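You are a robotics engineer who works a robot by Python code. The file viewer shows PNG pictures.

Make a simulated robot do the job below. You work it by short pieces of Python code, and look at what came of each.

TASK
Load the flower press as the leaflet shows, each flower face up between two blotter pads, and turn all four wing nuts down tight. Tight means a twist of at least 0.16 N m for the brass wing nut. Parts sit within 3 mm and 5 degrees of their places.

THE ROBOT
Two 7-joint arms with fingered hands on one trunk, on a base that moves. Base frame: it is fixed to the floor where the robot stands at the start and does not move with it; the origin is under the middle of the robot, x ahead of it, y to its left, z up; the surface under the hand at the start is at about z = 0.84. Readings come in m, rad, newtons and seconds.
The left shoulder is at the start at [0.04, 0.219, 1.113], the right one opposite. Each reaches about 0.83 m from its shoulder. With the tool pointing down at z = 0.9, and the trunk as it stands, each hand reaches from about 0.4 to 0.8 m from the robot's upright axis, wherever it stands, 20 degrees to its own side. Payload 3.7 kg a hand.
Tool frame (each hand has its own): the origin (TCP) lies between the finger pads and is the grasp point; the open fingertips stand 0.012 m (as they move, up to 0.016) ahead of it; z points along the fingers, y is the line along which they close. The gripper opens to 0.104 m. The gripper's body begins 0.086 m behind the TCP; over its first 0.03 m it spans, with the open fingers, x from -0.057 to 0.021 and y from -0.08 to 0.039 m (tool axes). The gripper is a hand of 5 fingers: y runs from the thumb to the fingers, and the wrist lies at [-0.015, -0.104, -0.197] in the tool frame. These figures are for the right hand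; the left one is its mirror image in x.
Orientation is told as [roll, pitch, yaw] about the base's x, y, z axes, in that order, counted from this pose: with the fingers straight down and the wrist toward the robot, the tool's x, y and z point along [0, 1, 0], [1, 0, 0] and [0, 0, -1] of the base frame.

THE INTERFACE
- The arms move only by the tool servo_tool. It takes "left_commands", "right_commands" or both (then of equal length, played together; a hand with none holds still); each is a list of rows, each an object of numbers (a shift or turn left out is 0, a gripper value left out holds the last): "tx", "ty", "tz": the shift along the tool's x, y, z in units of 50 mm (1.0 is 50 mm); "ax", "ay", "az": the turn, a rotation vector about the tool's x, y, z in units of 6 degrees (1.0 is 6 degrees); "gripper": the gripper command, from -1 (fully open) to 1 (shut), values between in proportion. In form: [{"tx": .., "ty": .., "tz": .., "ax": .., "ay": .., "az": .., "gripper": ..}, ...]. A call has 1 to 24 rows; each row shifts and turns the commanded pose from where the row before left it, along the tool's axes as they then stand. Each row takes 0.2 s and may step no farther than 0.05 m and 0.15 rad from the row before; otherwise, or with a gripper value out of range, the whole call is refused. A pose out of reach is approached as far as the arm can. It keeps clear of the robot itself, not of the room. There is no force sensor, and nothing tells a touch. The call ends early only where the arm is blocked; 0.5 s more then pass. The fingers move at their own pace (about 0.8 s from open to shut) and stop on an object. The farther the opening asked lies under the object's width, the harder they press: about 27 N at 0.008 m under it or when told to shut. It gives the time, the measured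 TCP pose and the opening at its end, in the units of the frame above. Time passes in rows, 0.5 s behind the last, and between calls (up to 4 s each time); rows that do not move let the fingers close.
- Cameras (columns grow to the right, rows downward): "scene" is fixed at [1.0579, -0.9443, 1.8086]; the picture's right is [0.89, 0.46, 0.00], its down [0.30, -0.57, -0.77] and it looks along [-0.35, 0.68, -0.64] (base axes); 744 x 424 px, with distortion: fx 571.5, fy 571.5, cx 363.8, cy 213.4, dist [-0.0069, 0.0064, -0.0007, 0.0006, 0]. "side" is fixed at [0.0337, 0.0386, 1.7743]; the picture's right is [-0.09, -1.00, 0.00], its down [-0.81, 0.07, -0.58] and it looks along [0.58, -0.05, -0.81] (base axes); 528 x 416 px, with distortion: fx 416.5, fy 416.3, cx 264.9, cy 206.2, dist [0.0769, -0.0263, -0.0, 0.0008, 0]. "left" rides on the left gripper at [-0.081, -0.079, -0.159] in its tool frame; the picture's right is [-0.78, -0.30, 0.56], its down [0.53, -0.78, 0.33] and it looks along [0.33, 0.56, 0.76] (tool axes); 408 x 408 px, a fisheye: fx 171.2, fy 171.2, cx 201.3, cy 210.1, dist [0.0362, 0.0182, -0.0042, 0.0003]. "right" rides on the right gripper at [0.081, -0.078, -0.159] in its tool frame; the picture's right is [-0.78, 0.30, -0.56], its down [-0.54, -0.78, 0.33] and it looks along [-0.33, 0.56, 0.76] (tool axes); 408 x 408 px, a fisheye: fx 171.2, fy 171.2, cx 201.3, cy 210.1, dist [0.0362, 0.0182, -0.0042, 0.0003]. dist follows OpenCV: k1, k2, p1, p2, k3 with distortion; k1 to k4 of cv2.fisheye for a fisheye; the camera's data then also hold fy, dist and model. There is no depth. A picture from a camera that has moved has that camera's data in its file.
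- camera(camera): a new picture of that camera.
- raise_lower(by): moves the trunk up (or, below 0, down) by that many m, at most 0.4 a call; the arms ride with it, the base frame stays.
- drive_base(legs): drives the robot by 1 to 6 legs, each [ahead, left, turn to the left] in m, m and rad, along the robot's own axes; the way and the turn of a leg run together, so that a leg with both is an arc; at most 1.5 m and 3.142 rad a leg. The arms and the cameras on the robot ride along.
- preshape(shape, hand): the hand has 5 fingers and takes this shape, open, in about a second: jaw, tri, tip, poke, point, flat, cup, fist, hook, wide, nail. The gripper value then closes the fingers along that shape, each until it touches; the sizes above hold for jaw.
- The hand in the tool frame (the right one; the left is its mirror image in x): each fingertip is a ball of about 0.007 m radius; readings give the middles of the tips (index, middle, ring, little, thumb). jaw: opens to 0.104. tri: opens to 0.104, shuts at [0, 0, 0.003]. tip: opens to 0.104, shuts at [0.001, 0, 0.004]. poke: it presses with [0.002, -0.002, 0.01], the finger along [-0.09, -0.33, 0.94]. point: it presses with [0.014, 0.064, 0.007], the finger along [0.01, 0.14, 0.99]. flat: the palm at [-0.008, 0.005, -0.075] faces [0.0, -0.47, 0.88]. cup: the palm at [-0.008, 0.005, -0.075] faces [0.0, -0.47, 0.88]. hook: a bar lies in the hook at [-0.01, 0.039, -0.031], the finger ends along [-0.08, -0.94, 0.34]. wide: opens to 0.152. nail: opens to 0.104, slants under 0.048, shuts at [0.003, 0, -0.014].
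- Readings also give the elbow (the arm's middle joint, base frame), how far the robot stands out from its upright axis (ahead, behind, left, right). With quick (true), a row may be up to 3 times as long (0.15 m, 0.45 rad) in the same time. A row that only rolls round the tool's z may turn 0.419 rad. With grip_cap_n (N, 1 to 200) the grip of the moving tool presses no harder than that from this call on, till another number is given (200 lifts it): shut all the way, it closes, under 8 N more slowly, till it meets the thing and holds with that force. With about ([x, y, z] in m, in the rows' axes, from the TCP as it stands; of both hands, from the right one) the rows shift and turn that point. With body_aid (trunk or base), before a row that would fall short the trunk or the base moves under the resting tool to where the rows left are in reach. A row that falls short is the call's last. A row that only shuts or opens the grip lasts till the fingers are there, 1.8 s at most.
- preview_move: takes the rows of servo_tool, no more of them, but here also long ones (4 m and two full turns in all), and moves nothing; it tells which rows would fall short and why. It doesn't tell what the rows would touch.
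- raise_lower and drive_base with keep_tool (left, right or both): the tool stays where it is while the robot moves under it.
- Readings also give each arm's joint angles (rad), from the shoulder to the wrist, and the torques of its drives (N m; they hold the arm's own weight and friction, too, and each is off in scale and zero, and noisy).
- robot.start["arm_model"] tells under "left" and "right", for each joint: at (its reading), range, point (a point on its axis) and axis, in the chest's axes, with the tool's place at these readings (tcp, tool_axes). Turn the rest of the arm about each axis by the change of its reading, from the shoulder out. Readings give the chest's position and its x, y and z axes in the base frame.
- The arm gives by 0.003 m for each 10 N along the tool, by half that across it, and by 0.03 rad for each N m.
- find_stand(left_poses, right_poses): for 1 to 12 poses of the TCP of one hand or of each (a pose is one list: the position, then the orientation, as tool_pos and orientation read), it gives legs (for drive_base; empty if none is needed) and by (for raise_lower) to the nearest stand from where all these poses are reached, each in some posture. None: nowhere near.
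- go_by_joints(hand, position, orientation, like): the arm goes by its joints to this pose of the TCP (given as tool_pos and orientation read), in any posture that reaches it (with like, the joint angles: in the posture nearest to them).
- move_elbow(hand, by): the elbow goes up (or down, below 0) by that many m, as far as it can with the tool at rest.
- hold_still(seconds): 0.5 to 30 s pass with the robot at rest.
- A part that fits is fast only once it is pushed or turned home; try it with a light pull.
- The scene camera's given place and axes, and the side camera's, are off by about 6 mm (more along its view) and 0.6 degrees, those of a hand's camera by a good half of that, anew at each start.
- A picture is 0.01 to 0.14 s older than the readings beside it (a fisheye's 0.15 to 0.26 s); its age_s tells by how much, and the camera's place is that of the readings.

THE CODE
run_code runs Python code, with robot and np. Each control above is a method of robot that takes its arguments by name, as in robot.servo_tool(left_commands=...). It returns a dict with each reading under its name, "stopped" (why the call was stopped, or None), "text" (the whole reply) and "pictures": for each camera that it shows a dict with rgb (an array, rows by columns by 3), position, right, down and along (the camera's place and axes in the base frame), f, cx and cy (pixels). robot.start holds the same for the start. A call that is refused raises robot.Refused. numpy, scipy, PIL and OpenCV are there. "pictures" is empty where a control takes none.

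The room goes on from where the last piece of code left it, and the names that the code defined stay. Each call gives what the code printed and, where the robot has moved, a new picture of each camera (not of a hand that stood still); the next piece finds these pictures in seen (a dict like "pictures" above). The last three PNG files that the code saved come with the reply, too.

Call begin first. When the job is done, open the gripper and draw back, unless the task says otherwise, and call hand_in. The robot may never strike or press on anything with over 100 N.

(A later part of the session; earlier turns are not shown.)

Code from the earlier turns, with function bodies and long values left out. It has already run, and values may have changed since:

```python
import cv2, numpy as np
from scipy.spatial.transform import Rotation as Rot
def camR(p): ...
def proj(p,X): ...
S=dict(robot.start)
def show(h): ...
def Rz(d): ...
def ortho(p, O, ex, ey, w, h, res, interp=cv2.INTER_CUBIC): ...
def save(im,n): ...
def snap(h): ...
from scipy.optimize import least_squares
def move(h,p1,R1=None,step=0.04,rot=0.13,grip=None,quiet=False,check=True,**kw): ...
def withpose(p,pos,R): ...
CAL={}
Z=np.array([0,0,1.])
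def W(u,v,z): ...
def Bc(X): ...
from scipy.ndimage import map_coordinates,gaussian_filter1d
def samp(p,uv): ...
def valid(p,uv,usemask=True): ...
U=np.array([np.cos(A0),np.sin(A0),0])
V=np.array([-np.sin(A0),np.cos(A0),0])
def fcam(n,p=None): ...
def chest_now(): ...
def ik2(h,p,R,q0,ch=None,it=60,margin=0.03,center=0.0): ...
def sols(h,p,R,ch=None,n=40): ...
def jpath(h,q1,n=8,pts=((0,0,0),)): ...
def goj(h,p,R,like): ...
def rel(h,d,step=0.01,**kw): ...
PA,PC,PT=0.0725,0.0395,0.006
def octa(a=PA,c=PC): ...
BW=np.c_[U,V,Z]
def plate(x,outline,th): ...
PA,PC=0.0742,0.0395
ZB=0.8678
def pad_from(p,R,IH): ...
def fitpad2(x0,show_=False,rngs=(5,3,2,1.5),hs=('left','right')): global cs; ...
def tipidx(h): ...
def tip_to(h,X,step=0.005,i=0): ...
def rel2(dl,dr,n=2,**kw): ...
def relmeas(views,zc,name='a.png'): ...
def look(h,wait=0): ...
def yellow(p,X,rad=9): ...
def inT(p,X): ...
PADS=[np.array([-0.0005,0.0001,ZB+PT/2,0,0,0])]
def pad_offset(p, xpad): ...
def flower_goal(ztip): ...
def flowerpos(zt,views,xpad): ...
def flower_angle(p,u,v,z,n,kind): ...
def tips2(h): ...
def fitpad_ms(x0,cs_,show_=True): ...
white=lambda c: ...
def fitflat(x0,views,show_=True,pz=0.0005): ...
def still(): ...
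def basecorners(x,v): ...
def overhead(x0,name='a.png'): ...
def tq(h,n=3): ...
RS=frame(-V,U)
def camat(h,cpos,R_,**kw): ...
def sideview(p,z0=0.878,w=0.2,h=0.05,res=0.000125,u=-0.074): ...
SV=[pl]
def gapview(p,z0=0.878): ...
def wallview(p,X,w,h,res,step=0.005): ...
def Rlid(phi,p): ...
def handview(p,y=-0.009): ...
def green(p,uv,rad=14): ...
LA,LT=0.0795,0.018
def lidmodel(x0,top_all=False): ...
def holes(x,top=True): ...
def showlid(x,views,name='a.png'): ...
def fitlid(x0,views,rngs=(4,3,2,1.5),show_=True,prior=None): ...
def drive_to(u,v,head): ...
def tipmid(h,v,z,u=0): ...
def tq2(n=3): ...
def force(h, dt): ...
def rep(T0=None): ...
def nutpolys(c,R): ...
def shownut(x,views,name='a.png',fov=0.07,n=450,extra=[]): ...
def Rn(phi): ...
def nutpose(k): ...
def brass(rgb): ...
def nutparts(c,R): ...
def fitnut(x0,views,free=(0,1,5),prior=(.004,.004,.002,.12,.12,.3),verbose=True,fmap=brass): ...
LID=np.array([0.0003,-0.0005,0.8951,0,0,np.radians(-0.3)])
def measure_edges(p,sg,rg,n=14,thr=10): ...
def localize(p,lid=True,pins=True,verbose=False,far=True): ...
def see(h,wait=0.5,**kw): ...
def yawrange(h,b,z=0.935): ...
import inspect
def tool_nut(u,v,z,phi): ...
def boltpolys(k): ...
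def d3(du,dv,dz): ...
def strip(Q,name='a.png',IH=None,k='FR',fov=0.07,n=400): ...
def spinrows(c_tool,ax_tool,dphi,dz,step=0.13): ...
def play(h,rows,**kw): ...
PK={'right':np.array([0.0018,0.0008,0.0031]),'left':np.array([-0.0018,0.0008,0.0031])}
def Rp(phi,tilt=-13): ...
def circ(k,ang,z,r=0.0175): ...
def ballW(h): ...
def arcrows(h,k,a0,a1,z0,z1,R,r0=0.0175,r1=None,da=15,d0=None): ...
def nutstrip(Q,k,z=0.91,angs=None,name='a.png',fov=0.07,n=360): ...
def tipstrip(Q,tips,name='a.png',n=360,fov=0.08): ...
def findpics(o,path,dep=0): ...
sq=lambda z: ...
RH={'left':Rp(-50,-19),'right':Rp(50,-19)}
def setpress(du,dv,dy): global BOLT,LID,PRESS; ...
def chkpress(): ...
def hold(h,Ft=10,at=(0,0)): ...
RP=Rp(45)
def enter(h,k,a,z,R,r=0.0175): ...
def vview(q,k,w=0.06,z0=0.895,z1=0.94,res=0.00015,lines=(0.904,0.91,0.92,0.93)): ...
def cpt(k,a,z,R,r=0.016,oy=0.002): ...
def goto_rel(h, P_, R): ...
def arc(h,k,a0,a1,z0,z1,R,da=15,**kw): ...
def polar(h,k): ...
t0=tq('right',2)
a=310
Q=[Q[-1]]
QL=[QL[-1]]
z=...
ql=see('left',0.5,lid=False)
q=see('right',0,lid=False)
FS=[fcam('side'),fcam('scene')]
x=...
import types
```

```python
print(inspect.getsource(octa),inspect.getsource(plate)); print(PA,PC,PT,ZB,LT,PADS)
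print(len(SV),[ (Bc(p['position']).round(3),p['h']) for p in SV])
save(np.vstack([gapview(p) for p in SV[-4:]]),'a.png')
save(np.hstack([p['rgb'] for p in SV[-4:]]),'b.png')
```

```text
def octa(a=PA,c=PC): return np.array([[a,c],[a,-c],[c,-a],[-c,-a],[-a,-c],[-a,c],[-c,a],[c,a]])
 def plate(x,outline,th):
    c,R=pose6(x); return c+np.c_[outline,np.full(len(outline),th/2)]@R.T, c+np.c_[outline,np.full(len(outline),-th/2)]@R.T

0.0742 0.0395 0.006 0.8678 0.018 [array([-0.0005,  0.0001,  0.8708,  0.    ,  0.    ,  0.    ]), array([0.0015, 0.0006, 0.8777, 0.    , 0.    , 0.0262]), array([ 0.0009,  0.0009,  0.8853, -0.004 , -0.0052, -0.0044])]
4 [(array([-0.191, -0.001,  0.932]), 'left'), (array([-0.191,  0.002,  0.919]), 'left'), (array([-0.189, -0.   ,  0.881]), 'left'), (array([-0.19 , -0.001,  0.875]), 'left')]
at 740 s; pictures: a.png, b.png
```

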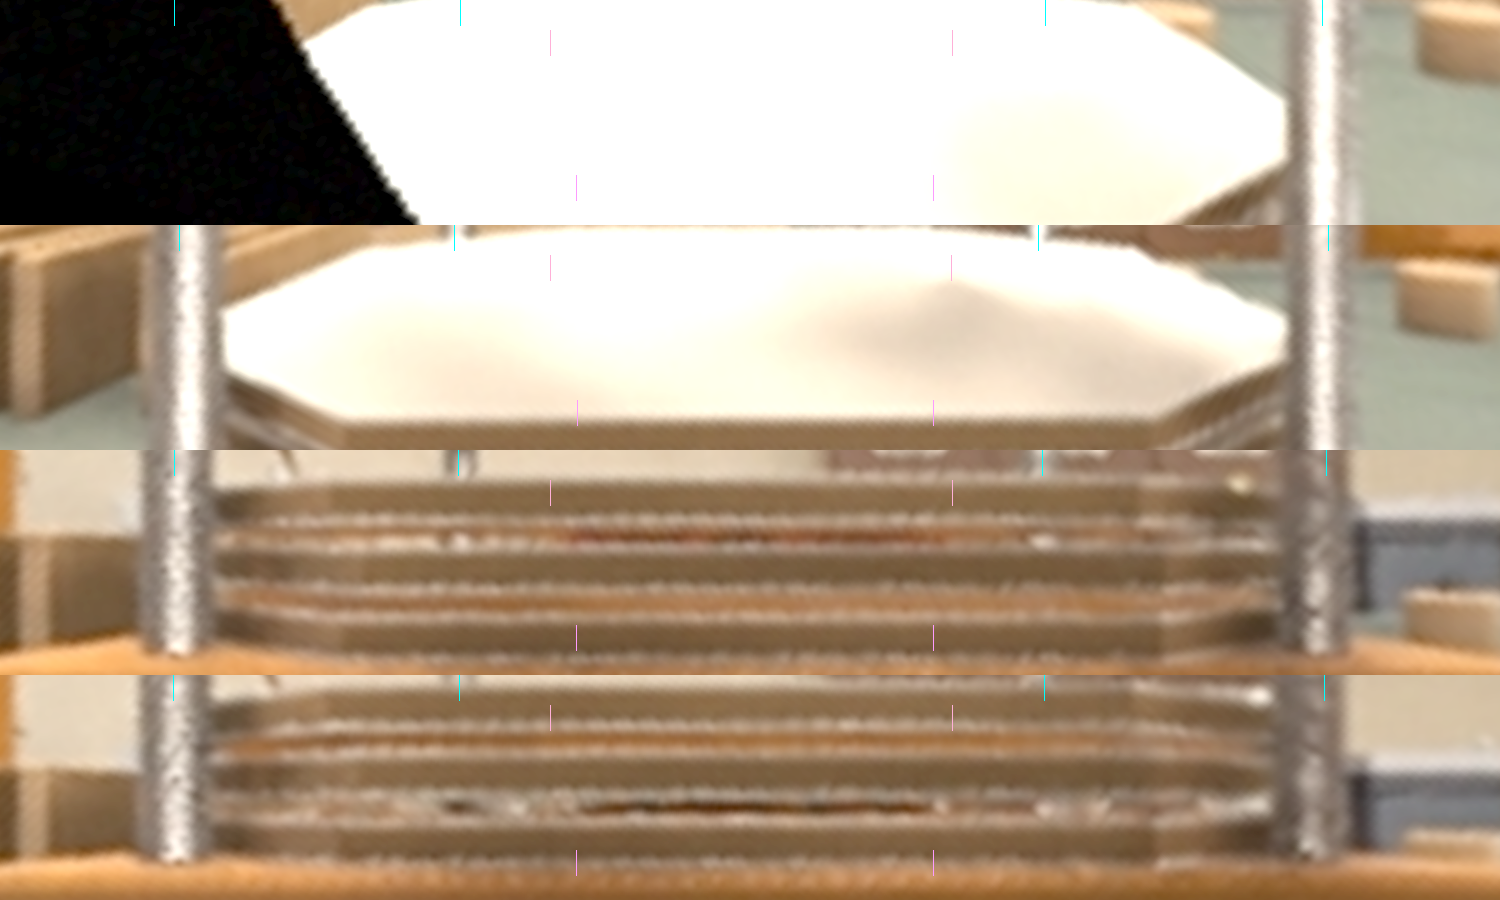

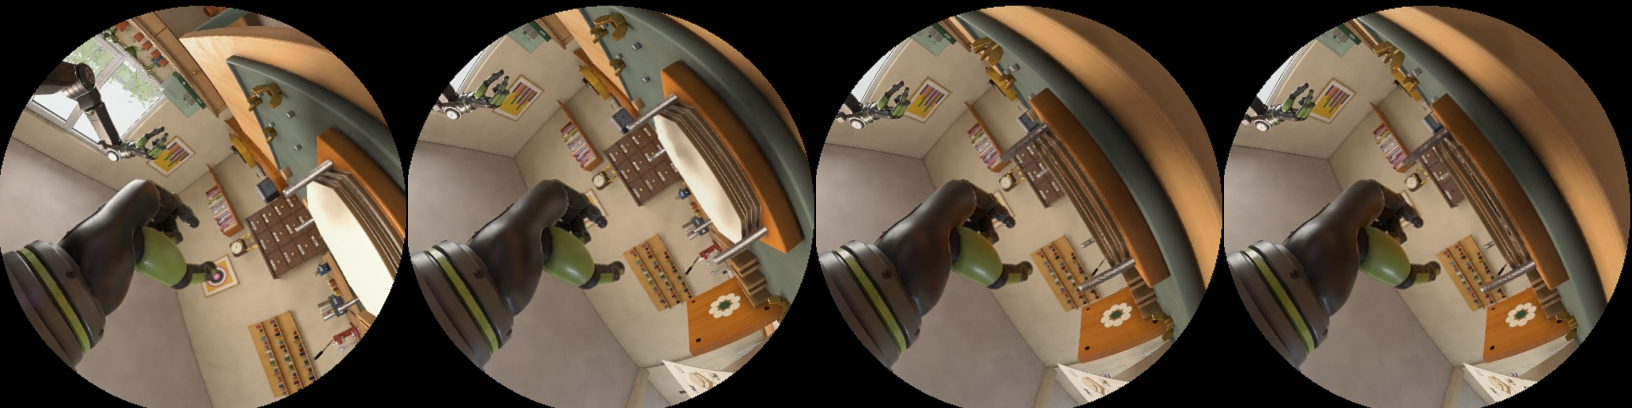

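```python
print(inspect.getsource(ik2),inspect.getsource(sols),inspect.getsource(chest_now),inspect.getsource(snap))
print([k for k in SV[-1].keys()]); print(SV[-1].get('q'), SV[-1].get('base'))
print([ (a['range']) for a in robot.start['arm_model']['left']['joints']] if 'joints' in robot.start['arm_model']['left'] else robot.start['arm_model']['left'])
show('left')
```

```text
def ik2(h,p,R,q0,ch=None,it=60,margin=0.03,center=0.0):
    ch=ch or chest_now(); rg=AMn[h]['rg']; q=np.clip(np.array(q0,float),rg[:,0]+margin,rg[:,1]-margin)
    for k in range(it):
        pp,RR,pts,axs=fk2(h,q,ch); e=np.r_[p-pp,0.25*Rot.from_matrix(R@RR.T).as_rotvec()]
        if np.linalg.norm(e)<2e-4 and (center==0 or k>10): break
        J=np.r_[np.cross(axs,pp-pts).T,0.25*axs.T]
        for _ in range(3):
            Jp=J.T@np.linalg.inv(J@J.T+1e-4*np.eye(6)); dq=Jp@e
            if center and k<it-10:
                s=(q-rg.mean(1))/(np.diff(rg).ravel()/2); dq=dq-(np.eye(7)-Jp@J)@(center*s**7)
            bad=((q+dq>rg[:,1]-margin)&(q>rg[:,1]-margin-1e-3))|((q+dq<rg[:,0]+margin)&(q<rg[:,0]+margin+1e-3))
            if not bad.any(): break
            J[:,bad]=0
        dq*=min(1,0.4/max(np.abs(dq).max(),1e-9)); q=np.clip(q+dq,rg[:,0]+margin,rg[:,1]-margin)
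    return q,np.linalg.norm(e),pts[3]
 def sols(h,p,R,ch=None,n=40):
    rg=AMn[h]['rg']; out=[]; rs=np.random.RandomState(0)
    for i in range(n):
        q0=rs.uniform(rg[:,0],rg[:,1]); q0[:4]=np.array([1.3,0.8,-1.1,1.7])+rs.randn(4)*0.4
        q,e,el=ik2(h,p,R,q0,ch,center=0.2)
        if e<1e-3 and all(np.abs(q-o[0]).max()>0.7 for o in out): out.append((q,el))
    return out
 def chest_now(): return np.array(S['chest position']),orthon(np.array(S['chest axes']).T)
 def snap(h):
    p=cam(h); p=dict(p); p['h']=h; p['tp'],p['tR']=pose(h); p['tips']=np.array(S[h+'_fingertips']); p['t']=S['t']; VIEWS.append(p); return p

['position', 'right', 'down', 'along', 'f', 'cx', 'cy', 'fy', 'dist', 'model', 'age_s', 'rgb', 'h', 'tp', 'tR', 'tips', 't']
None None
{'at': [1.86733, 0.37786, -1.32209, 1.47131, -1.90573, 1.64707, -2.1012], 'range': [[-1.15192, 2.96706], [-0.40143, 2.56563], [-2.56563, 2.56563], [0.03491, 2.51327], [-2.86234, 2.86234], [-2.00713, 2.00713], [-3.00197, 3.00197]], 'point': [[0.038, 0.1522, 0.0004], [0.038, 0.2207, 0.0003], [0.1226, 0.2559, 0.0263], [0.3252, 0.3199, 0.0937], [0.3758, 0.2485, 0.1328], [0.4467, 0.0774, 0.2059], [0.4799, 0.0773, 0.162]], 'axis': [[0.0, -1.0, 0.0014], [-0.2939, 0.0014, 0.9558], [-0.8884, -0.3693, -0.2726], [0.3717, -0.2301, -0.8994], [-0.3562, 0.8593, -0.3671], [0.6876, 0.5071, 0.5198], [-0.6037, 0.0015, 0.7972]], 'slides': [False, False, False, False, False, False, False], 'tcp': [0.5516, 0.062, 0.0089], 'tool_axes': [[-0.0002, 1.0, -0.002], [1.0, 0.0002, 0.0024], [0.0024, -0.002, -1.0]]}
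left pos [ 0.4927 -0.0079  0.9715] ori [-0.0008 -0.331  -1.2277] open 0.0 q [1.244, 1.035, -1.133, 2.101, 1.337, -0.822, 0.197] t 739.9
at 740 s; pictures: none, as the robot has not moved
```

```python
print(BW.T@SV[-1]['tR'],Bc(SV[-1]['tp']))
ch=chest_now()
for back,side in((0,0),(0.06,0),(0.1,0),(0.06,-0.08)):
    c2=(ch[0]-back*U+side*V,ch[1])
    for th in(28,10,-10,-30):
        R_=Rz(th)@RS; p_=W(-0.185,0,0.878)-R_@CAL['left'][0]
        q,e,el=ik2('left',p_,R_,S['left_joint angles'],c2,center=0.2)
        print(back,side,th,q.round(2),round(e,4),Bc(el).round(2),'tip',Bc(p_).round(3))
```

```text
[[ 0.0019  0.4774  0.8787]
 [-0.004  -0.8787  0.4774]
 [ 1.     -0.0044  0.0003]] [-0.0197  0.0043  0.9596]
0 0 28 [ 1.21  0.25 -1.79  2.17 -0.45 -1.81  0.04] 0.0001 [-0.14  0.28  1.  ] tip [-0.015  0.004  0.963]
0 0 10 [ 1.16  0.32 -1.74  2.2  -0.49 -1.44 -0.  ] 0.0 [-0.15  0.3   0.99] tip [-0.022 -0.049  0.963]
0 0 -10 [ 1.05  0.39 -1.63  2.21 -0.48 -0.99 -0.1 ] 0.0 [-0.17  0.32  0.96] tip [-0.049 -0.102  0.963]
0 0 -30 [ 0.98  0.44 -1.53  2.2  -0.34 -0.55 -0.25] 0.0 [-0.19  0.34  0.95] tip [-0.092 -0.142  0.963]
0.06 0 28 [ 1.26  0.29 -1.75  2.01 -0.38 -1.61  0.1 ] 0.0 [-0.2   0.29  1.02] tip [-0.015  0.004  0.963]
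0.06 0 10 [ 1.18  0.35 -1.67  2.04 -0.44 -1.24  0.04] 0.0 [-0.21  0.31  1.  ] tip [-0.022 -0.049  0.963]
0.06 0 -10 [ 1.07  0.41 -1.54  2.05 -0.43 -0.79 -0.08] 0.0 [-0.23  0.33  0.97] tip [-0.049 -0.102  0.963]
0.06 0 -30 [ 1.01  0.44 -1.45  2.02 -0.25 -0.37 -0.27] 0.0 [-0.24  0.34  0.96] tip [-0.092 -0.142  0.963]
0.1 0 28 [ 1.28  0.29 -1.72  1.89 -0.35 -1.48  0.13] 0.0 [-0.24  0.29  1.02] tip [-0.015  0.004  0.963]
0.1 0 10 [ 1.19  0.35 -1.62  1.92 -0.42 -1.11  0.05] 0.0 [-0.25  0.31  1.  ] tip [-0.022 -0.049  0.963]
0.1 0 -10 [ 1.08  0.4  -1.48  1.92 -0.4  -0.67 -0.08] 0.0 [-0.27  0.33  0.97] tip [-0.049 -0.102  0.963]
0.1 0 -30 [ 1.04  0.42 -1.42  1.89 -0.18 -0.25 -0.31] 0.0 [-0.27  0.33  0.96] tip [-0.092 -0.142  0.963]
0.06 -0.08 28 [ 1.18  0.57 -1.67  2.18 -0.46 -1.48  0.06] 0.0 [-0.24  0.3   1.  ] tip [-0.015  0.004  0.963]
0.06 -0.08 10 [ 1.07  0.63 -1.56  2.19 -0.49 -1.08 -0.01] 0.0 [-0.26  0.31  0.99] tip [-0.022 -0.049  0.963]
0.06 -0.08 -10 [ 0.95  0.68 -1.4   2.18 -0.42 -0.63 -0.13] 0.0 [-0.28  0.32  0.96] tip [-0.049 -0.102  0.963]
0.06 -0.08 -30 [ 0.93  0.7  -1.36  2.15 -0.15 -0.22 -0.37] 0.0 [-0.29  0.33  0.96] tip [-0.092 -0.142  0.963]
at 740 s; pictures: none, as the robot has not moved
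```

```python
move('left',W(0.03,0.14,1.08),Rp(-40,-19),quiet=True); move('right',W(0.06,-0.2,1.06),Rp(30),quiet=True)
drive_to(-0.56,-0.06,-20.2)
R_=Rz(15)@RS; p_=W(-0.20,0,0.99)-R_@CAL['left'][0]
q,e,el=ik2('left',p_,R_,S['left_joint angles'],center=0.2); print(q,e)
jpath('left',q)
```

```text
robot [-0.5626 -0.0614] -20.22541016811806
[ 1.4942  0.5396 -1.6012  2.2021 -0.0989 -1.2779  0.017 ] 1.2864309357151664e-05
0.0 [array([-0.064,  0.083,  1.083])] cam [-0.21  0.1   1.2 ] elbow [-0.33  0.42  1.11]
0.12 [array([-0.049,  0.079,  1.06 ])] cam [-0.21  0.08  1.16] elbow [-0.32  0.4   1.11]
0.25 [array([-0.035,  0.073,  1.044])] cam [-0.21  0.06  1.13] elbow [-0.31  0.39  1.11]
0.38 [array([-0.024,  0.064,  1.036])] cam [-0.2   0.05  1.09] elbow [-0.29  0.38  1.1 ]
0.5 [array([-0.016,  0.052,  1.034])] cam [-0.2   0.04  1.06] elbow [-0.28  0.37  1.1 ]
0.62 [array([-0.011,  0.036,  1.038])] cam [-0.2   0.03  1.04] elbow [-0.27  0.35  1.1 ]
0.75 [array([-0.012,  0.015,  1.047])] cam [-0.2   0.02  1.02] elbow [-0.26  0.34  1.1 ]
0.88 [array([-0.019, -0.008,  1.06 ])] cam [-0.2   0.01  1.  ] elbow [-0.25  0.32  1.1 ]
1.0 [array([-0.033, -0.034,  1.075])] cam [-0.2  -0.    0.99] elbow [-0.24  0.31  1.1 ]
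at 745 s; pictures: scene, right, left, side
```

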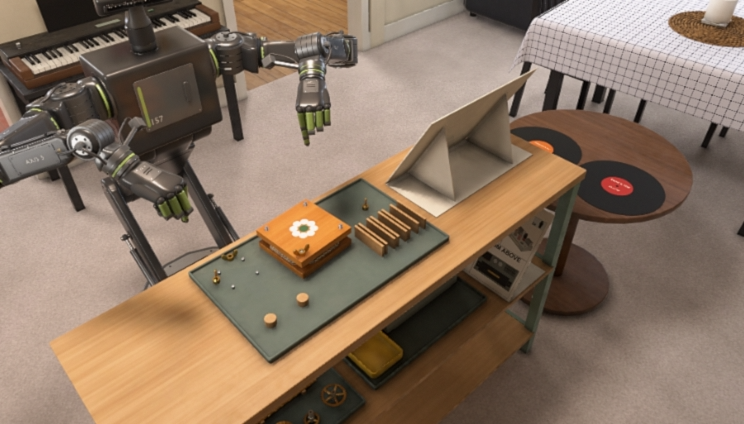

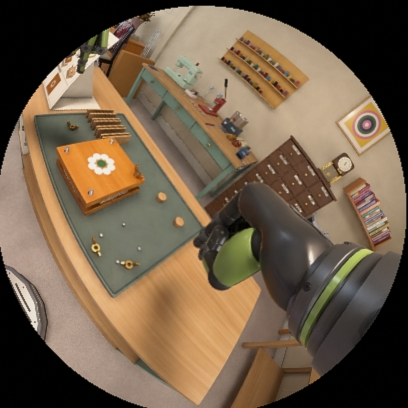

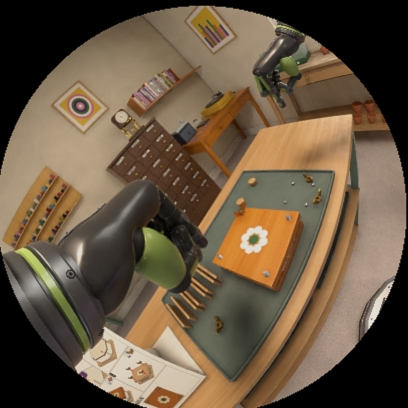

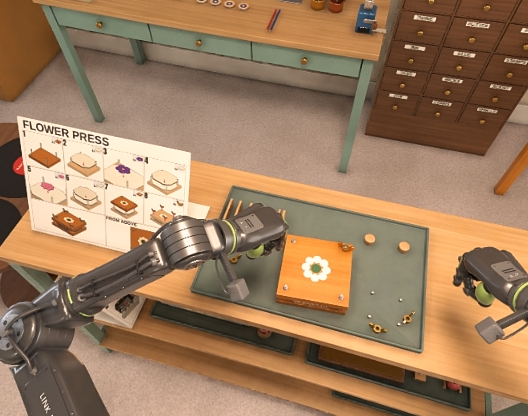

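```python
def PW(u,v,z):  # press frame -> base
    c,s=np.cos(np.radians(PRESS[2])),np.sin(np.radians(PRESS[2])); return W(PRESS[0]/1000+c*u-s*v,PRESS[1]/1000+s*u+c*v,z)
def PB(u,v,z): return tuple(Bc(PW(u,v,z)))
goj('left',p_,R_,q)
RLV=Rz(28+PRESS[2])@RS
camat('left',PB(-0.19,0,0.94),RLV); print(Bc(S['left_elbow']))
camat('left',PB(-0.19,0,0.895),RLV,step=0.015,quiet=True); SV2=[look('left',0.7)]
camat('left',PB(-0.19,0,0.881),RLV,step=0.01,quiet=True); SV2.append(look('left',0.7))
camat('left',PB(-0.19,0,0.8745),RLV,step=0.005); SV2.append(look('left',0.7)); print(Bc(S['left_elbow']))
def gapview2(p,z0=0.878,hh=0.036):
    O=PW(0,0,z0); d=O-p['position']; d[2]=0; d/=np.linalg.norm(d); ex=np.cross(d,Z)
    im=ortho(p,O,ex,Z,0.26,hh,0.00016).copy(); H,Wd=im.shape[:2]
    im=np.clip((im/255.)**0.7*300,0,255).astype(np.uint8)
    def X(P_):
        D=P_-p['position']; return Wd/2+((p['position']+D*((O-p['position'])@d)/(D@d))-O)@ex/0.00016
    for a in(1,-1):
        for b in(1,-1): x=int(round(X(PW(a*.062,b*.062,z0)))); cv2.line(im,(x,0),(x,25),(0,255,255),1)
    for b in(1,-1):
        x=int(round(X(PW(-PA,b*PC,z0)))); cv2.line(im,(x,0),(x,25),(0,255,0),1); cv2.line(im,(x,H-25),(x,H),(0,255,0),1)
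    t=np.radians(np.arange(360))
    pur=np.concatenate([np.c_[0.016*np.cos(a)+0.013*np.cos(t),0.016*np.sin(a)+0.013*np.sin(t)] for a in np.radians(-93+72*np.arange(5))])
    pk=np.concatenate([np.c_[0.0225*np.cos(a)+0.0095*np.cos(t),0.0225*np.sin(a)+0.0095*np.sin(t)] for a in np.radians(-2+45*np.arange(8))])
    for o,col,y0 in((pur,(200,100,255),H-50),(pk,(255,120,160),30)):
        xs=[X(PW(a,b,z0)) for a,b in o[::3]]
        for x in(min(xs),max(xs)): cv2.line(im,(int(round(x)),y0),(int(round(x)),y0+25),col,1)
    return im
save(np.vstack([gapview2(p,hh=0.05) for p in SV2]),'a.png')
```

```text
left pos [ 0.4092 -0.1379  1.0755] ori [ 1.571 -0.001 -1.665] open 0.0 q [1.562, 0.546, -1.646, 2.22, -0.075, -1.29, 0.063] t 747.6
left pos [ 0.4395 -0.1076  1.0242] ori [ 1.567  0.003 -1.355] open 0.0 q [1.435, 0.44, -1.689, 2.093, -0.192, -1.592, 0.089] t 748.6
[-0.2334  0.2785  1.0728]
left pos [ 0.4386 -0.1071  0.9597] ori [ 1.567  0.004 -1.354] open 0.0 q [1.333, 0.421, -1.787, 2.019, -0.333, -1.578, 0.182] t 752.5
[-0.236   0.2737  1.0336]
at 753 s; pictures: scene, left, side, a.png
```

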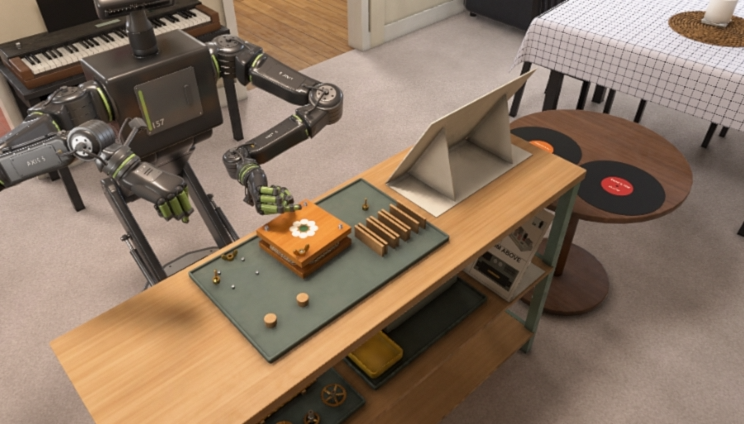

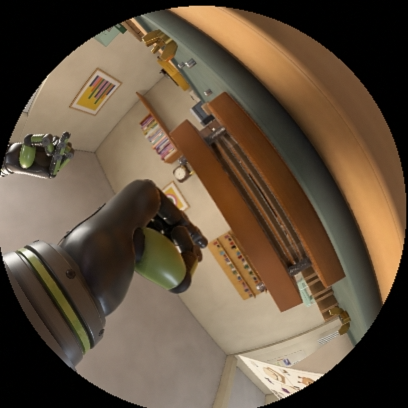

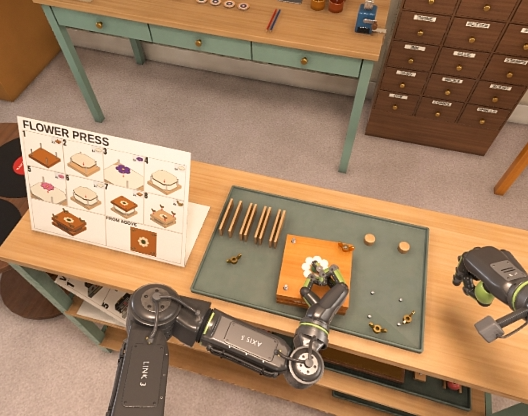

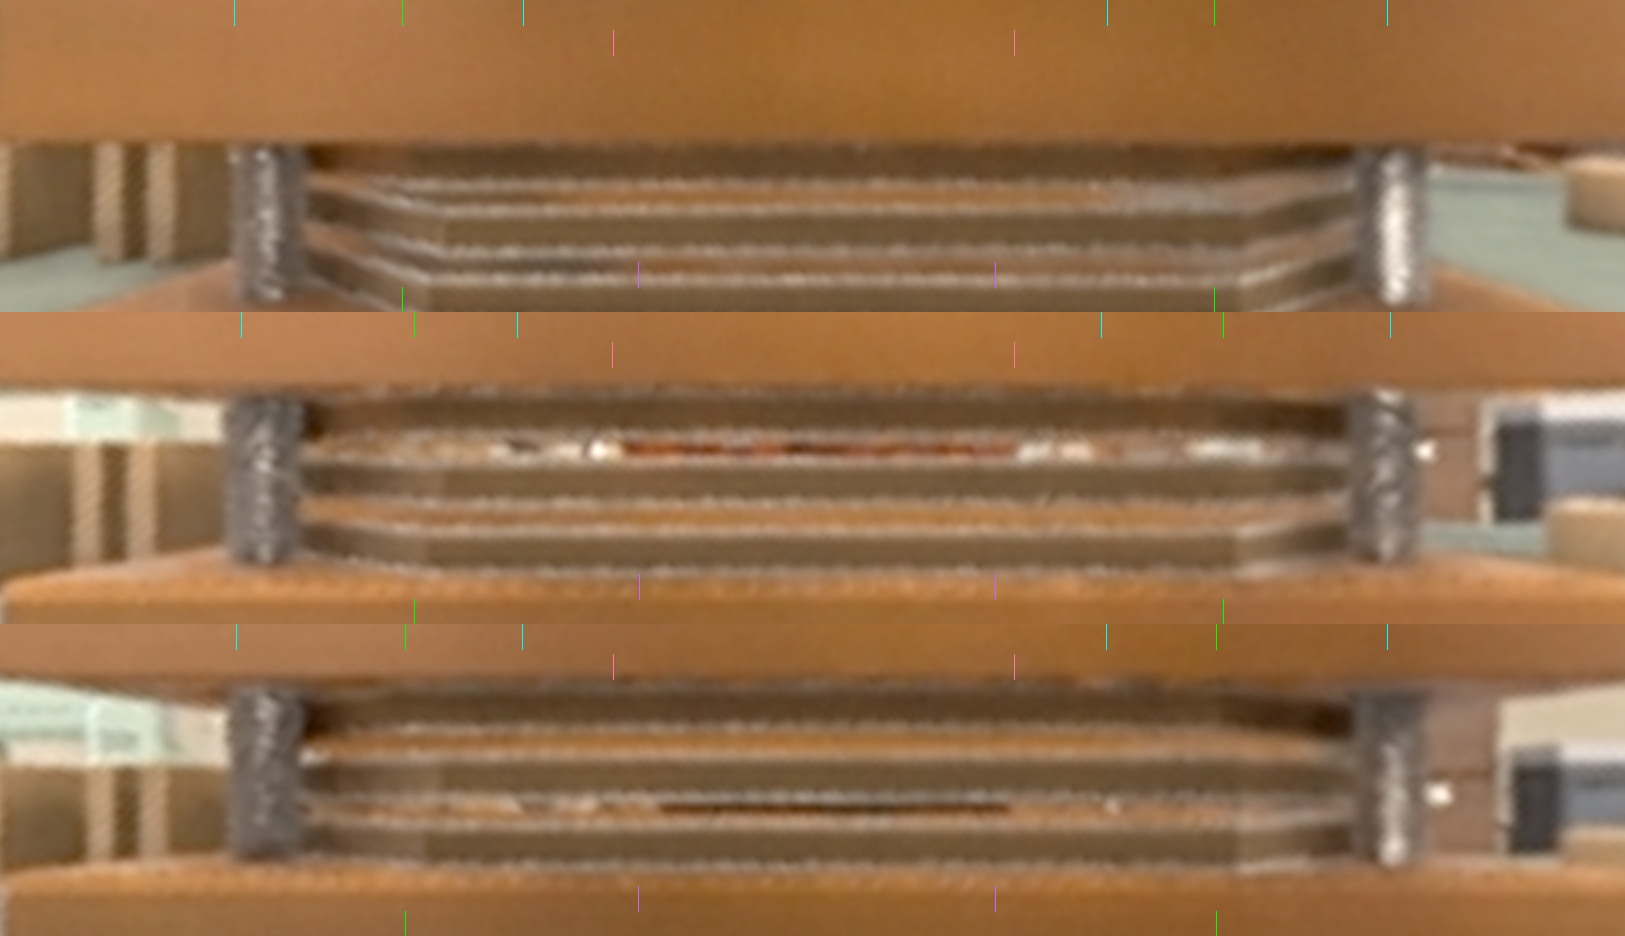

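```python
for (u,v,z,th) in[(-0.193+0.006,0,0.9,28),(-0.187,0,0.919,28),(-0.187,0,0.932,28),(-0.18,0,0.95,28)]:
    camat('left',PB(u,v,z),Rz(th+PRESS[2])@RS,step=0.015,quiet=True); SV2.append(look('left',0.7))
for (u,v,z,th) in[(-0.187,0.05,0.895,15),(-0.187,0.05,0.881,15),(-0.187,0.05,0.8745,15),(-0.187,-0.05,0.895,40),(-0.187,-0.05,0.881,40),(-0.187,-0.05,0.8745,40)]:
    camat('left',PB(u,v,z),Rz(th+PRESS[2])@RS,step=0.02,quiet=True); SV2.append(look('left',0.7))
show('left'); print(Bc(S['left_elbow']))
camat('left',PB(-0.19,0,0.94),RLV,quiet=True)
def frontview(p,Wf,w=0.2,h=0.065,res=0.000125,u=-0.0742,z0=0.878):
    ex=(Wf(0,-1,0)-Wf(0,0,0)); im=ortho(p,Wf(u,0,z0),ex,Z,w,h,res); return np.clip((im/255.)**0.7*300,0,255).astype(np.uint8)
save(np.vstack([frontview(SV[1],W),frontview(SV2[4],PW)]),'a.png')
```

```text
left pos [ 0.4347 -0.1214  0.9607] ori [ 1.5727  0.0023 -1.1426] open 0.0 q [1.271, 0.234, -1.717, 1.85, -0.318, -1.792, 0.12] t 767.9
[-0.2237  0.2136  1.0144]
at 769 s; pictures: scene, left, side, a.png
```

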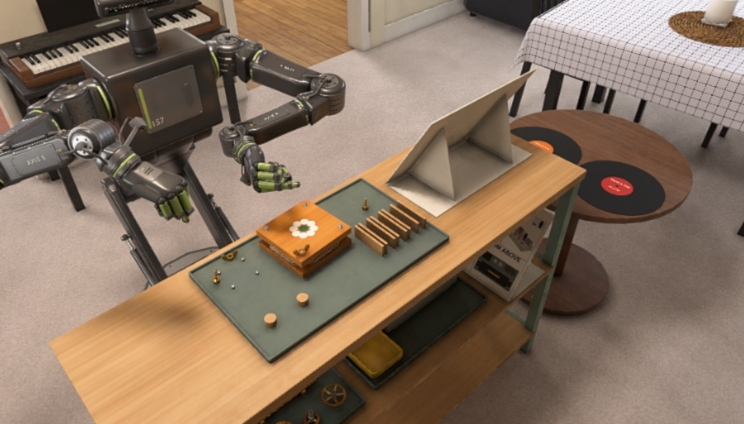

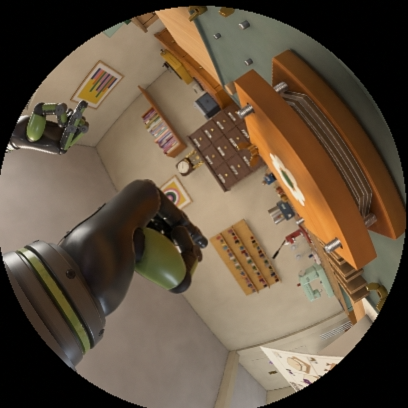

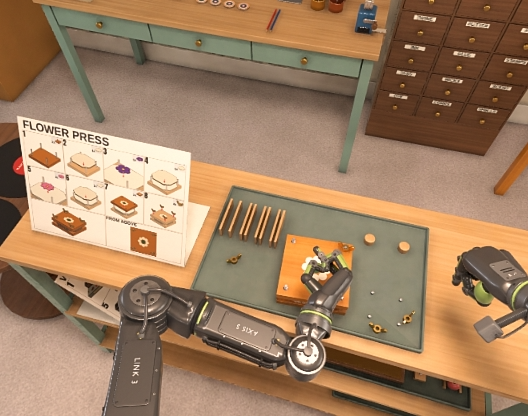

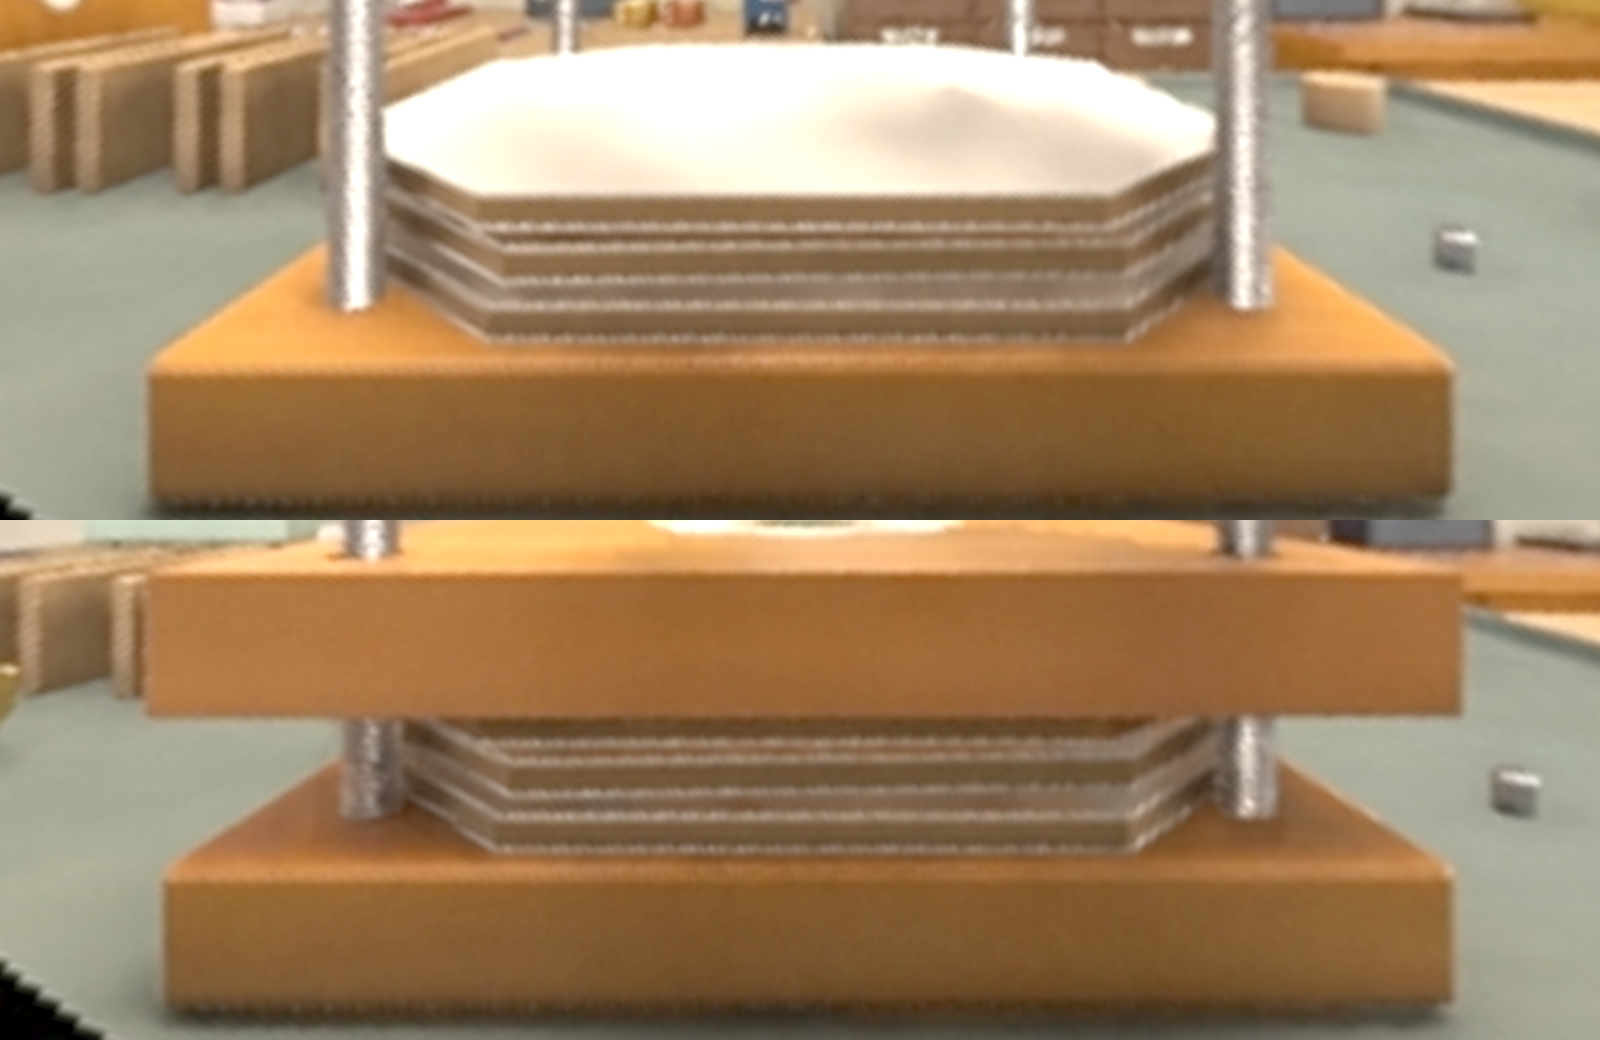

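```python
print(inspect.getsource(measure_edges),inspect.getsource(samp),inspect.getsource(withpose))
def topress(p,Wf):
    O=Wf(0,0,0); M=np.c_[Wf(1,0,0)-O,Wf(0,1,0)-O,Z]
    return withpose(p,M.T@(p['position']-O),M.T@camR(p))
def segs_base(p,g):
    hb,rb,zb,hs=g; c=p['position']; out=[]
    for s in(1,-1):
        b=np.array([-.062,s*.062,0]); d=b-c; d[2]=0; d/=np.linalg.norm(d); n=np.cross(d,Z)
        for e in(1,-1): out.append((b+e*rb*n+[0,0,.870],b+e*rb*n+[0,0,.880]))
        out.append((np.array([-hb,s*hb,.853]),np.array([-hb,s*hb,.865])))
        if c[2]>0.89: out.append((np.array([-.077,s*hs,.8675]),np.array([-.045,s*hs,.8675])))
    out.append((np.array([-.08,-.07,zb]),np.array([-.08,.07,zb])))
    return out
def meas(p,sg,rg,n=8,ridge=False,thr=6):
    ts=np.linspace(0.05,0.95,n); A_=np.array([s[0] for s in sg]); B_=np.array([s[1] for s in sg])
    X=(A_[:,None]+ts[None,:,None]*(B_-A_)[:,None]).reshape(-1,3); D=np.repeat(B_-A_,n,0); D/=np.linalg.norm(D,axis=1)[:,None]
    uv=proj(p,X); t=proj(p,X+D*1e-3)-uv; t/=np.linalg.norm(t,axis=1)[:,None]; nr=np.c_[-t[:,1],t[:,0]]
    s=np.arange(-rg-1,rg+1.01,0.1); c=np.mean([samp(p,uv[:,None]+k*t[:,None]+s[None,:,None]*nr[:,None]) for k in(-1.5,-.75,0,.75,1.5)],0)
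    if ridge: g=-gaussian_filter1d(c[...,2],5,axis=1,order=2,mode='nearest')*100
    else: g=np.linalg.norm(gaussian_filter1d(c,5,axis=1,order=1),axis=2)*10
    g=g[:,10:-10]; k=g.argmax(1); ok=valid(p,uv,True)&(g.max(1)>thr)&(k>0)&(k<g.shape[1]-1)
    return ok,uv+s[10:-10][k][:,None]*nr,nr
def segpts(sg,n=8):
    ts=np.linspace(0.05,0.95,n); A_=np.array([s[0] for s in sg]); B_=np.array([s[1] for s in sg]); return (A_[:,None]+ts[None,:,None]*(B_-A_)[:,None]).reshape(-1,3)
def locpress(VS,off=(0,0,0),g0=(.0797,.0037,.8502,.080)):
    N=len(VS); x=np.zeros(6+6*N+4); x[:3]=off; g0=np.array(g0)
    def cams(x): return [withpose(p,p['position']+x[:3]+x[6+6*i:9+6*i],Rot.from_rotvec(x[3:6]+x[9+6*i:12+6*i]).as_matrix()@camR(p)) for i,p in enumerate(VS)]
    for rg in(5,3,2,1.5):
        M=[meas(p,segs_base(p,g0+x[-4:]),rg) for p in cams(x)]
        def f(x):
            r=[((proj(p,segpts(segs_base(p,g0+x[-4:])))-m[1])*m[2]).sum(1)[m[0]]/0.4 for p,m in zip(cams(x),M)]
            r+=[x[:3]/[.008,.008,.001],x[3:6]/[.003,.003,.01],(x[6:-4].reshape(-1,6)/([.001]*3+[.002]*3)).ravel(),x[-4:]/.0005]
            return np.concatenate(r)
        r=least_squares(f,x,loss='soft_l1',f_scale=1.0,x_scale=0.001,max_nfev=15); x=r.x
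    print('common',(x[:6]*1000).round(1),'geom',((g0+x[-4:])*1000).round(2),'mad',np.median(np.abs(r.fun)).round(2))
    return cams(x),g0+x[-4:]
VO,gO=locpress([topress(p,W) for p in SV[1:]])
VN,gN=locpress([topress(p,PW) for p in SV2],off=(-0.003,0.001,0))
def fview(p,polys=[],w=0.2,h=0.065,res=0.000125,u=-0.0742,z0=0.878):
    O=np.array([u,0,z0]); im=ortho(p,O,np.array([0,-1.,0]),Z,w,h,res); im=np.clip((im/255.)**0.7*300,0,255).astype(np.uint8).copy(); H,Wd=im.shape[:2]
    for P_,col in polys:
        P_=np.array(P_); D=P_-p['position']; Q_=p['position']+D*((u-p['position'][0])/D[:,:1]); q=np.c_[Wd/2-Q_[:,1]/res,H/2-(Q_[:,2]-z0)/res]
        cv2.polylines(im,[np.round(q*16).astype(np.int32)],False,col,1,cv2.LINE_AA,4)
    return im
def padline(x,z):
    o=octa()[[3,4,5,6]]; c,s=np.cos(x[2]),np.sin(x[2]); return np.c_[o@np.array([[c,s],[-s,c]])+x[:2],np.full(4,z)]
save(np.vstack([fview(p,[(s,(0,255,255)) for s in segs_base(p,g)]+[(padline(np.zeros(3),.868),(0,255,0))]) for p,g in[(VO[0],gO),(VN[4],gN),(VN[8],gN)]]),'a.png')
```

```text
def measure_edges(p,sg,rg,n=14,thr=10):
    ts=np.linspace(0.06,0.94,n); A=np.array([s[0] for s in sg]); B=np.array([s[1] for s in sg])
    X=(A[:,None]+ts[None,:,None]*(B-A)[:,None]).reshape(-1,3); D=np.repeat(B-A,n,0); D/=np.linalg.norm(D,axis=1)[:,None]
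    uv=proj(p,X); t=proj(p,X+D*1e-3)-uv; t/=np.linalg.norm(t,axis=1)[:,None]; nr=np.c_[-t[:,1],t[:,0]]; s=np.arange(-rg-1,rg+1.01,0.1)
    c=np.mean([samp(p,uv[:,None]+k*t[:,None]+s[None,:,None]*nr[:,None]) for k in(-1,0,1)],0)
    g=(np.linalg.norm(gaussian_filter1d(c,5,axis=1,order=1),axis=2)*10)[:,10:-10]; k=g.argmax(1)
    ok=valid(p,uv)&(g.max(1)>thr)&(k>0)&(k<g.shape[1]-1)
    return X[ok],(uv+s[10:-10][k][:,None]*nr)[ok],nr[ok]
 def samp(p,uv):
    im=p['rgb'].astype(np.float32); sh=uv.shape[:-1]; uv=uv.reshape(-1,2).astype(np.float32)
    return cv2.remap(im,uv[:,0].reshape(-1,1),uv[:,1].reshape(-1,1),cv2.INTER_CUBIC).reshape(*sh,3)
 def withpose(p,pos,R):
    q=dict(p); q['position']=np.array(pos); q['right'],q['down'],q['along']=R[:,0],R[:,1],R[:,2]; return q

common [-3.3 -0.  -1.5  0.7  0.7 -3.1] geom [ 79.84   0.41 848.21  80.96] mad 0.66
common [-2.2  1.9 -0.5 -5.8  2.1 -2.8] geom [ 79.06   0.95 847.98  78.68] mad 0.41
at 769 s; pictures: a.png
```

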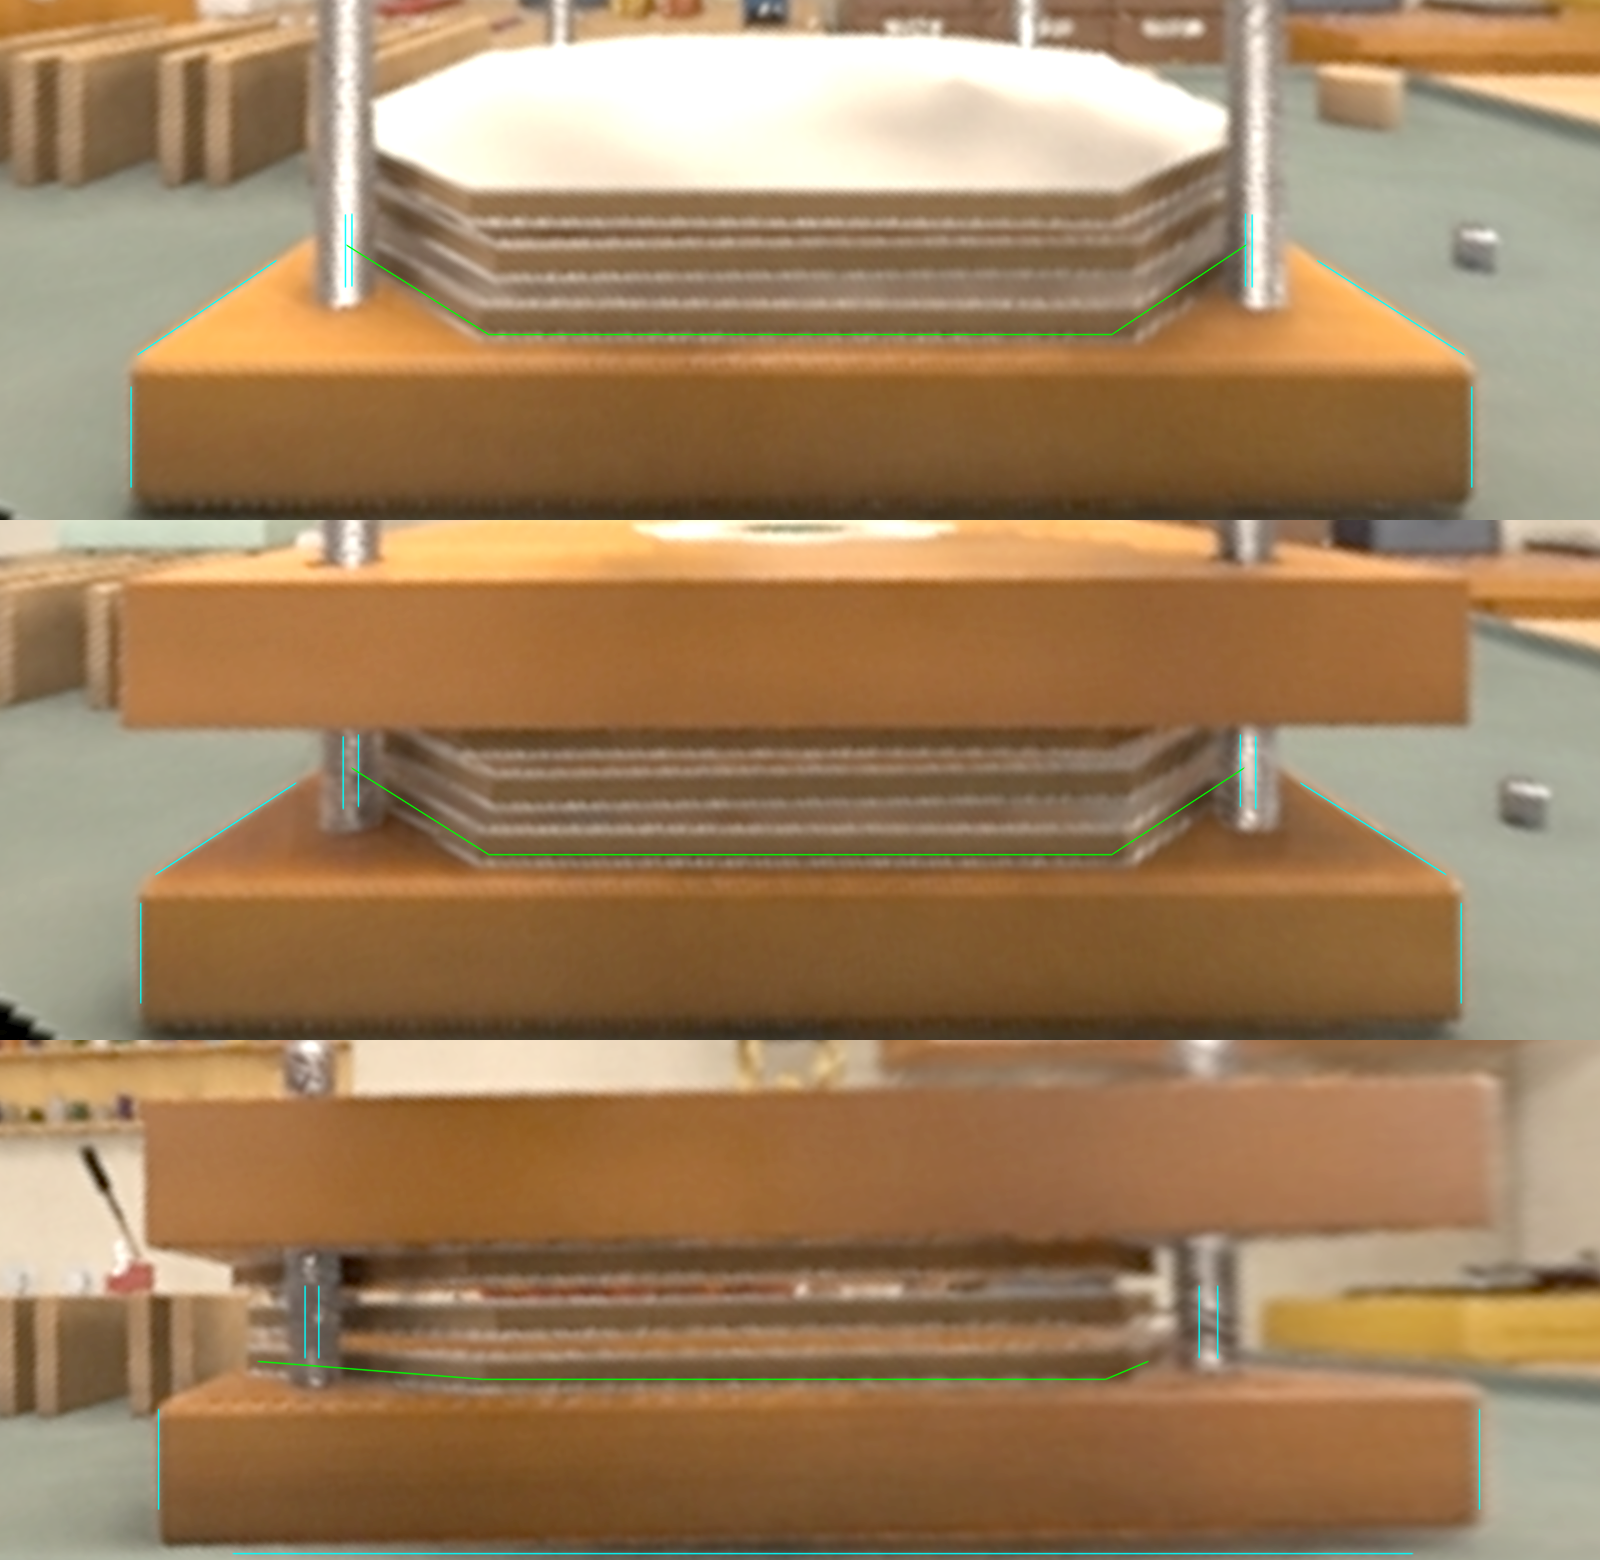

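```python
def lidpts(l):
    c,s=np.cos(l[2]),np.sin(l[2]); M=np.array([[c,-s],[s,c]]); return [M@np.array(a)+l[:2] for a in[(-.08,.08),(-.08,-.08),(.08,.08),(.08,-.08)]]
def segs2(p,g,l,bolts):
    hb,rb,hs=g; c=p['position']; out=[]
    for s in(1,-1):
        out.append((np.array([-hb,s*hb,.853]),np.array([-hb,s*hb,.865])))
        if c[2]>0.91: out.append((np.array([-.077,s*hs,.8675]),np.array([-.055,s*hs,.8675])))
    if l is not None:
        a,b,a2,b2=lidpts(l); zl,zr=l[3],l[4]
        out+=[(np.r_[a,zl+.002],np.r_[a,zl+.016]),(np.r_[b,zr+.002],np.r_[b,zr+.016]),(np.r_[a,zl],np.r_[b,zr])]
        if c[2]<0.9: out.append((np.r_[a,zl+.018],np.r_[b,zr+.018]))
    nb=len(out)
    if bolts:
        for s in(1,-1):
            b=np.array([-.062,s*.062,0]); d=b-c; d[2]=0; d/=np.linalg.norm(d); n=np.cross(d,Z)
            zz=(.872,.884) if (l is not None and c[2]<0.9) else ((.870,.878) if l is not None else (.89,.91))
            for e in(1,-1): out.append((b+e*rb*n+[0,0,zz[0]],b+e*rb*n+[0,0,zz[1]]))
    return out,nb
def locpress(VS,off=(0,0,0),l0=None,g0=(.0797,.004,.080),stages=((5,0),(3,0),(2,1),(1.2,1),(1,1))):
    N=len(VS); x=np.zeros(6+6*N+8); x[:3]=off; g0=np.array(g0)
    def cams(x): return [withpose(p,p['position']+x[:3]+x[6+6*i:9+6*i],Rot.from_rotvec(x[3:6]+x[9+6*i:12+6*i]).as_matrix()@camR(p)) for i,p in enumerate(VS)]
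    G=lambda x:g0+x[-8:-5]; L=lambda x:None if l0 is None else np.array(l0)+x[-5:]
    for rg,bo in stages:
        M=[meas(p,segs2(p,G(x),L(x),bo)[0],rg) for p in cams(x)]
        def f(x):
            r=[((proj(p,segpts(segs2(p,G(x),L(x),bo)[0]))-m[1])*m[2]).sum(1)[m[0]]/0.5 for p,m in zip(cams(x),M)]
            r+=[x[:3]/[.008,.008,.0005],x[3:6]/[.001,.001,.006],(x[6:-8].reshape(-1,6)/([.001]*3+[.0015]*3)).ravel(),x[-8:-5]/[.00005,.0003,.0002],x[-5:]/[.004,.004,.03,.002,.002]]
            return np.concatenate(r)
        r=least_squares(f,x,loss='soft_l1',f_scale=1.0,x_scale=0.001,max_nfev=15); x=r.x
    print('common',(x[:6]*1000).round(1),'geom',(G(x)*1000).round(2),'lid',None if l0 is None else (L(x)*1000).round(1),'mad',np.median(np.abs(r.fun)).round(2))
    return cams(x),G(x),L(x)
VO,gO,_=locpress([topress(p,W) for p in SV[1:]])
VN,gN,lN=locpress([topress(p,PW) for p in SV2],off=(-0.003,0.001,0),l0=(-.001,0,0,.8855,.8855))
def padvert(x,zs): 
    o=octa()[[3,4,5,6]]; c,s=np.cos(x[2]),np.sin(x[2]); o=o@np.array([[c,s],[-s,c]])+x[:2]; return [np.array([[*a,zs[0]],[*a,zs[1]]]) for a in o]
save(np.vstack([fview(p,[(s,(0,255,255)) for s in segs2(p,gN,lN,1)[0]]+[(s,(0,255,0)) for s in padvert(np.zeros(3),(.864,.868))+padvert(np.zeros(3),(.887,.891))],h=0.036,z0=0.877) for p in[VN[1],VN[2],VN[8],VN[9],VN[11],VN[12]]]),'a.png')
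```

```text
common [-2.1  0.5  0.1 -0.1  0.2 -5.7] geom [79.37  3.61 79.98] lid None mad 0.19
common [-3.   1.3 -0.1 -1.1  0.5 -0.1] geom [79.3   3.74 79.96] lid [ -0.5   0.5  -3.1 885.7 885.6] mad 0.4
at 769 s; pictures: a.png
```

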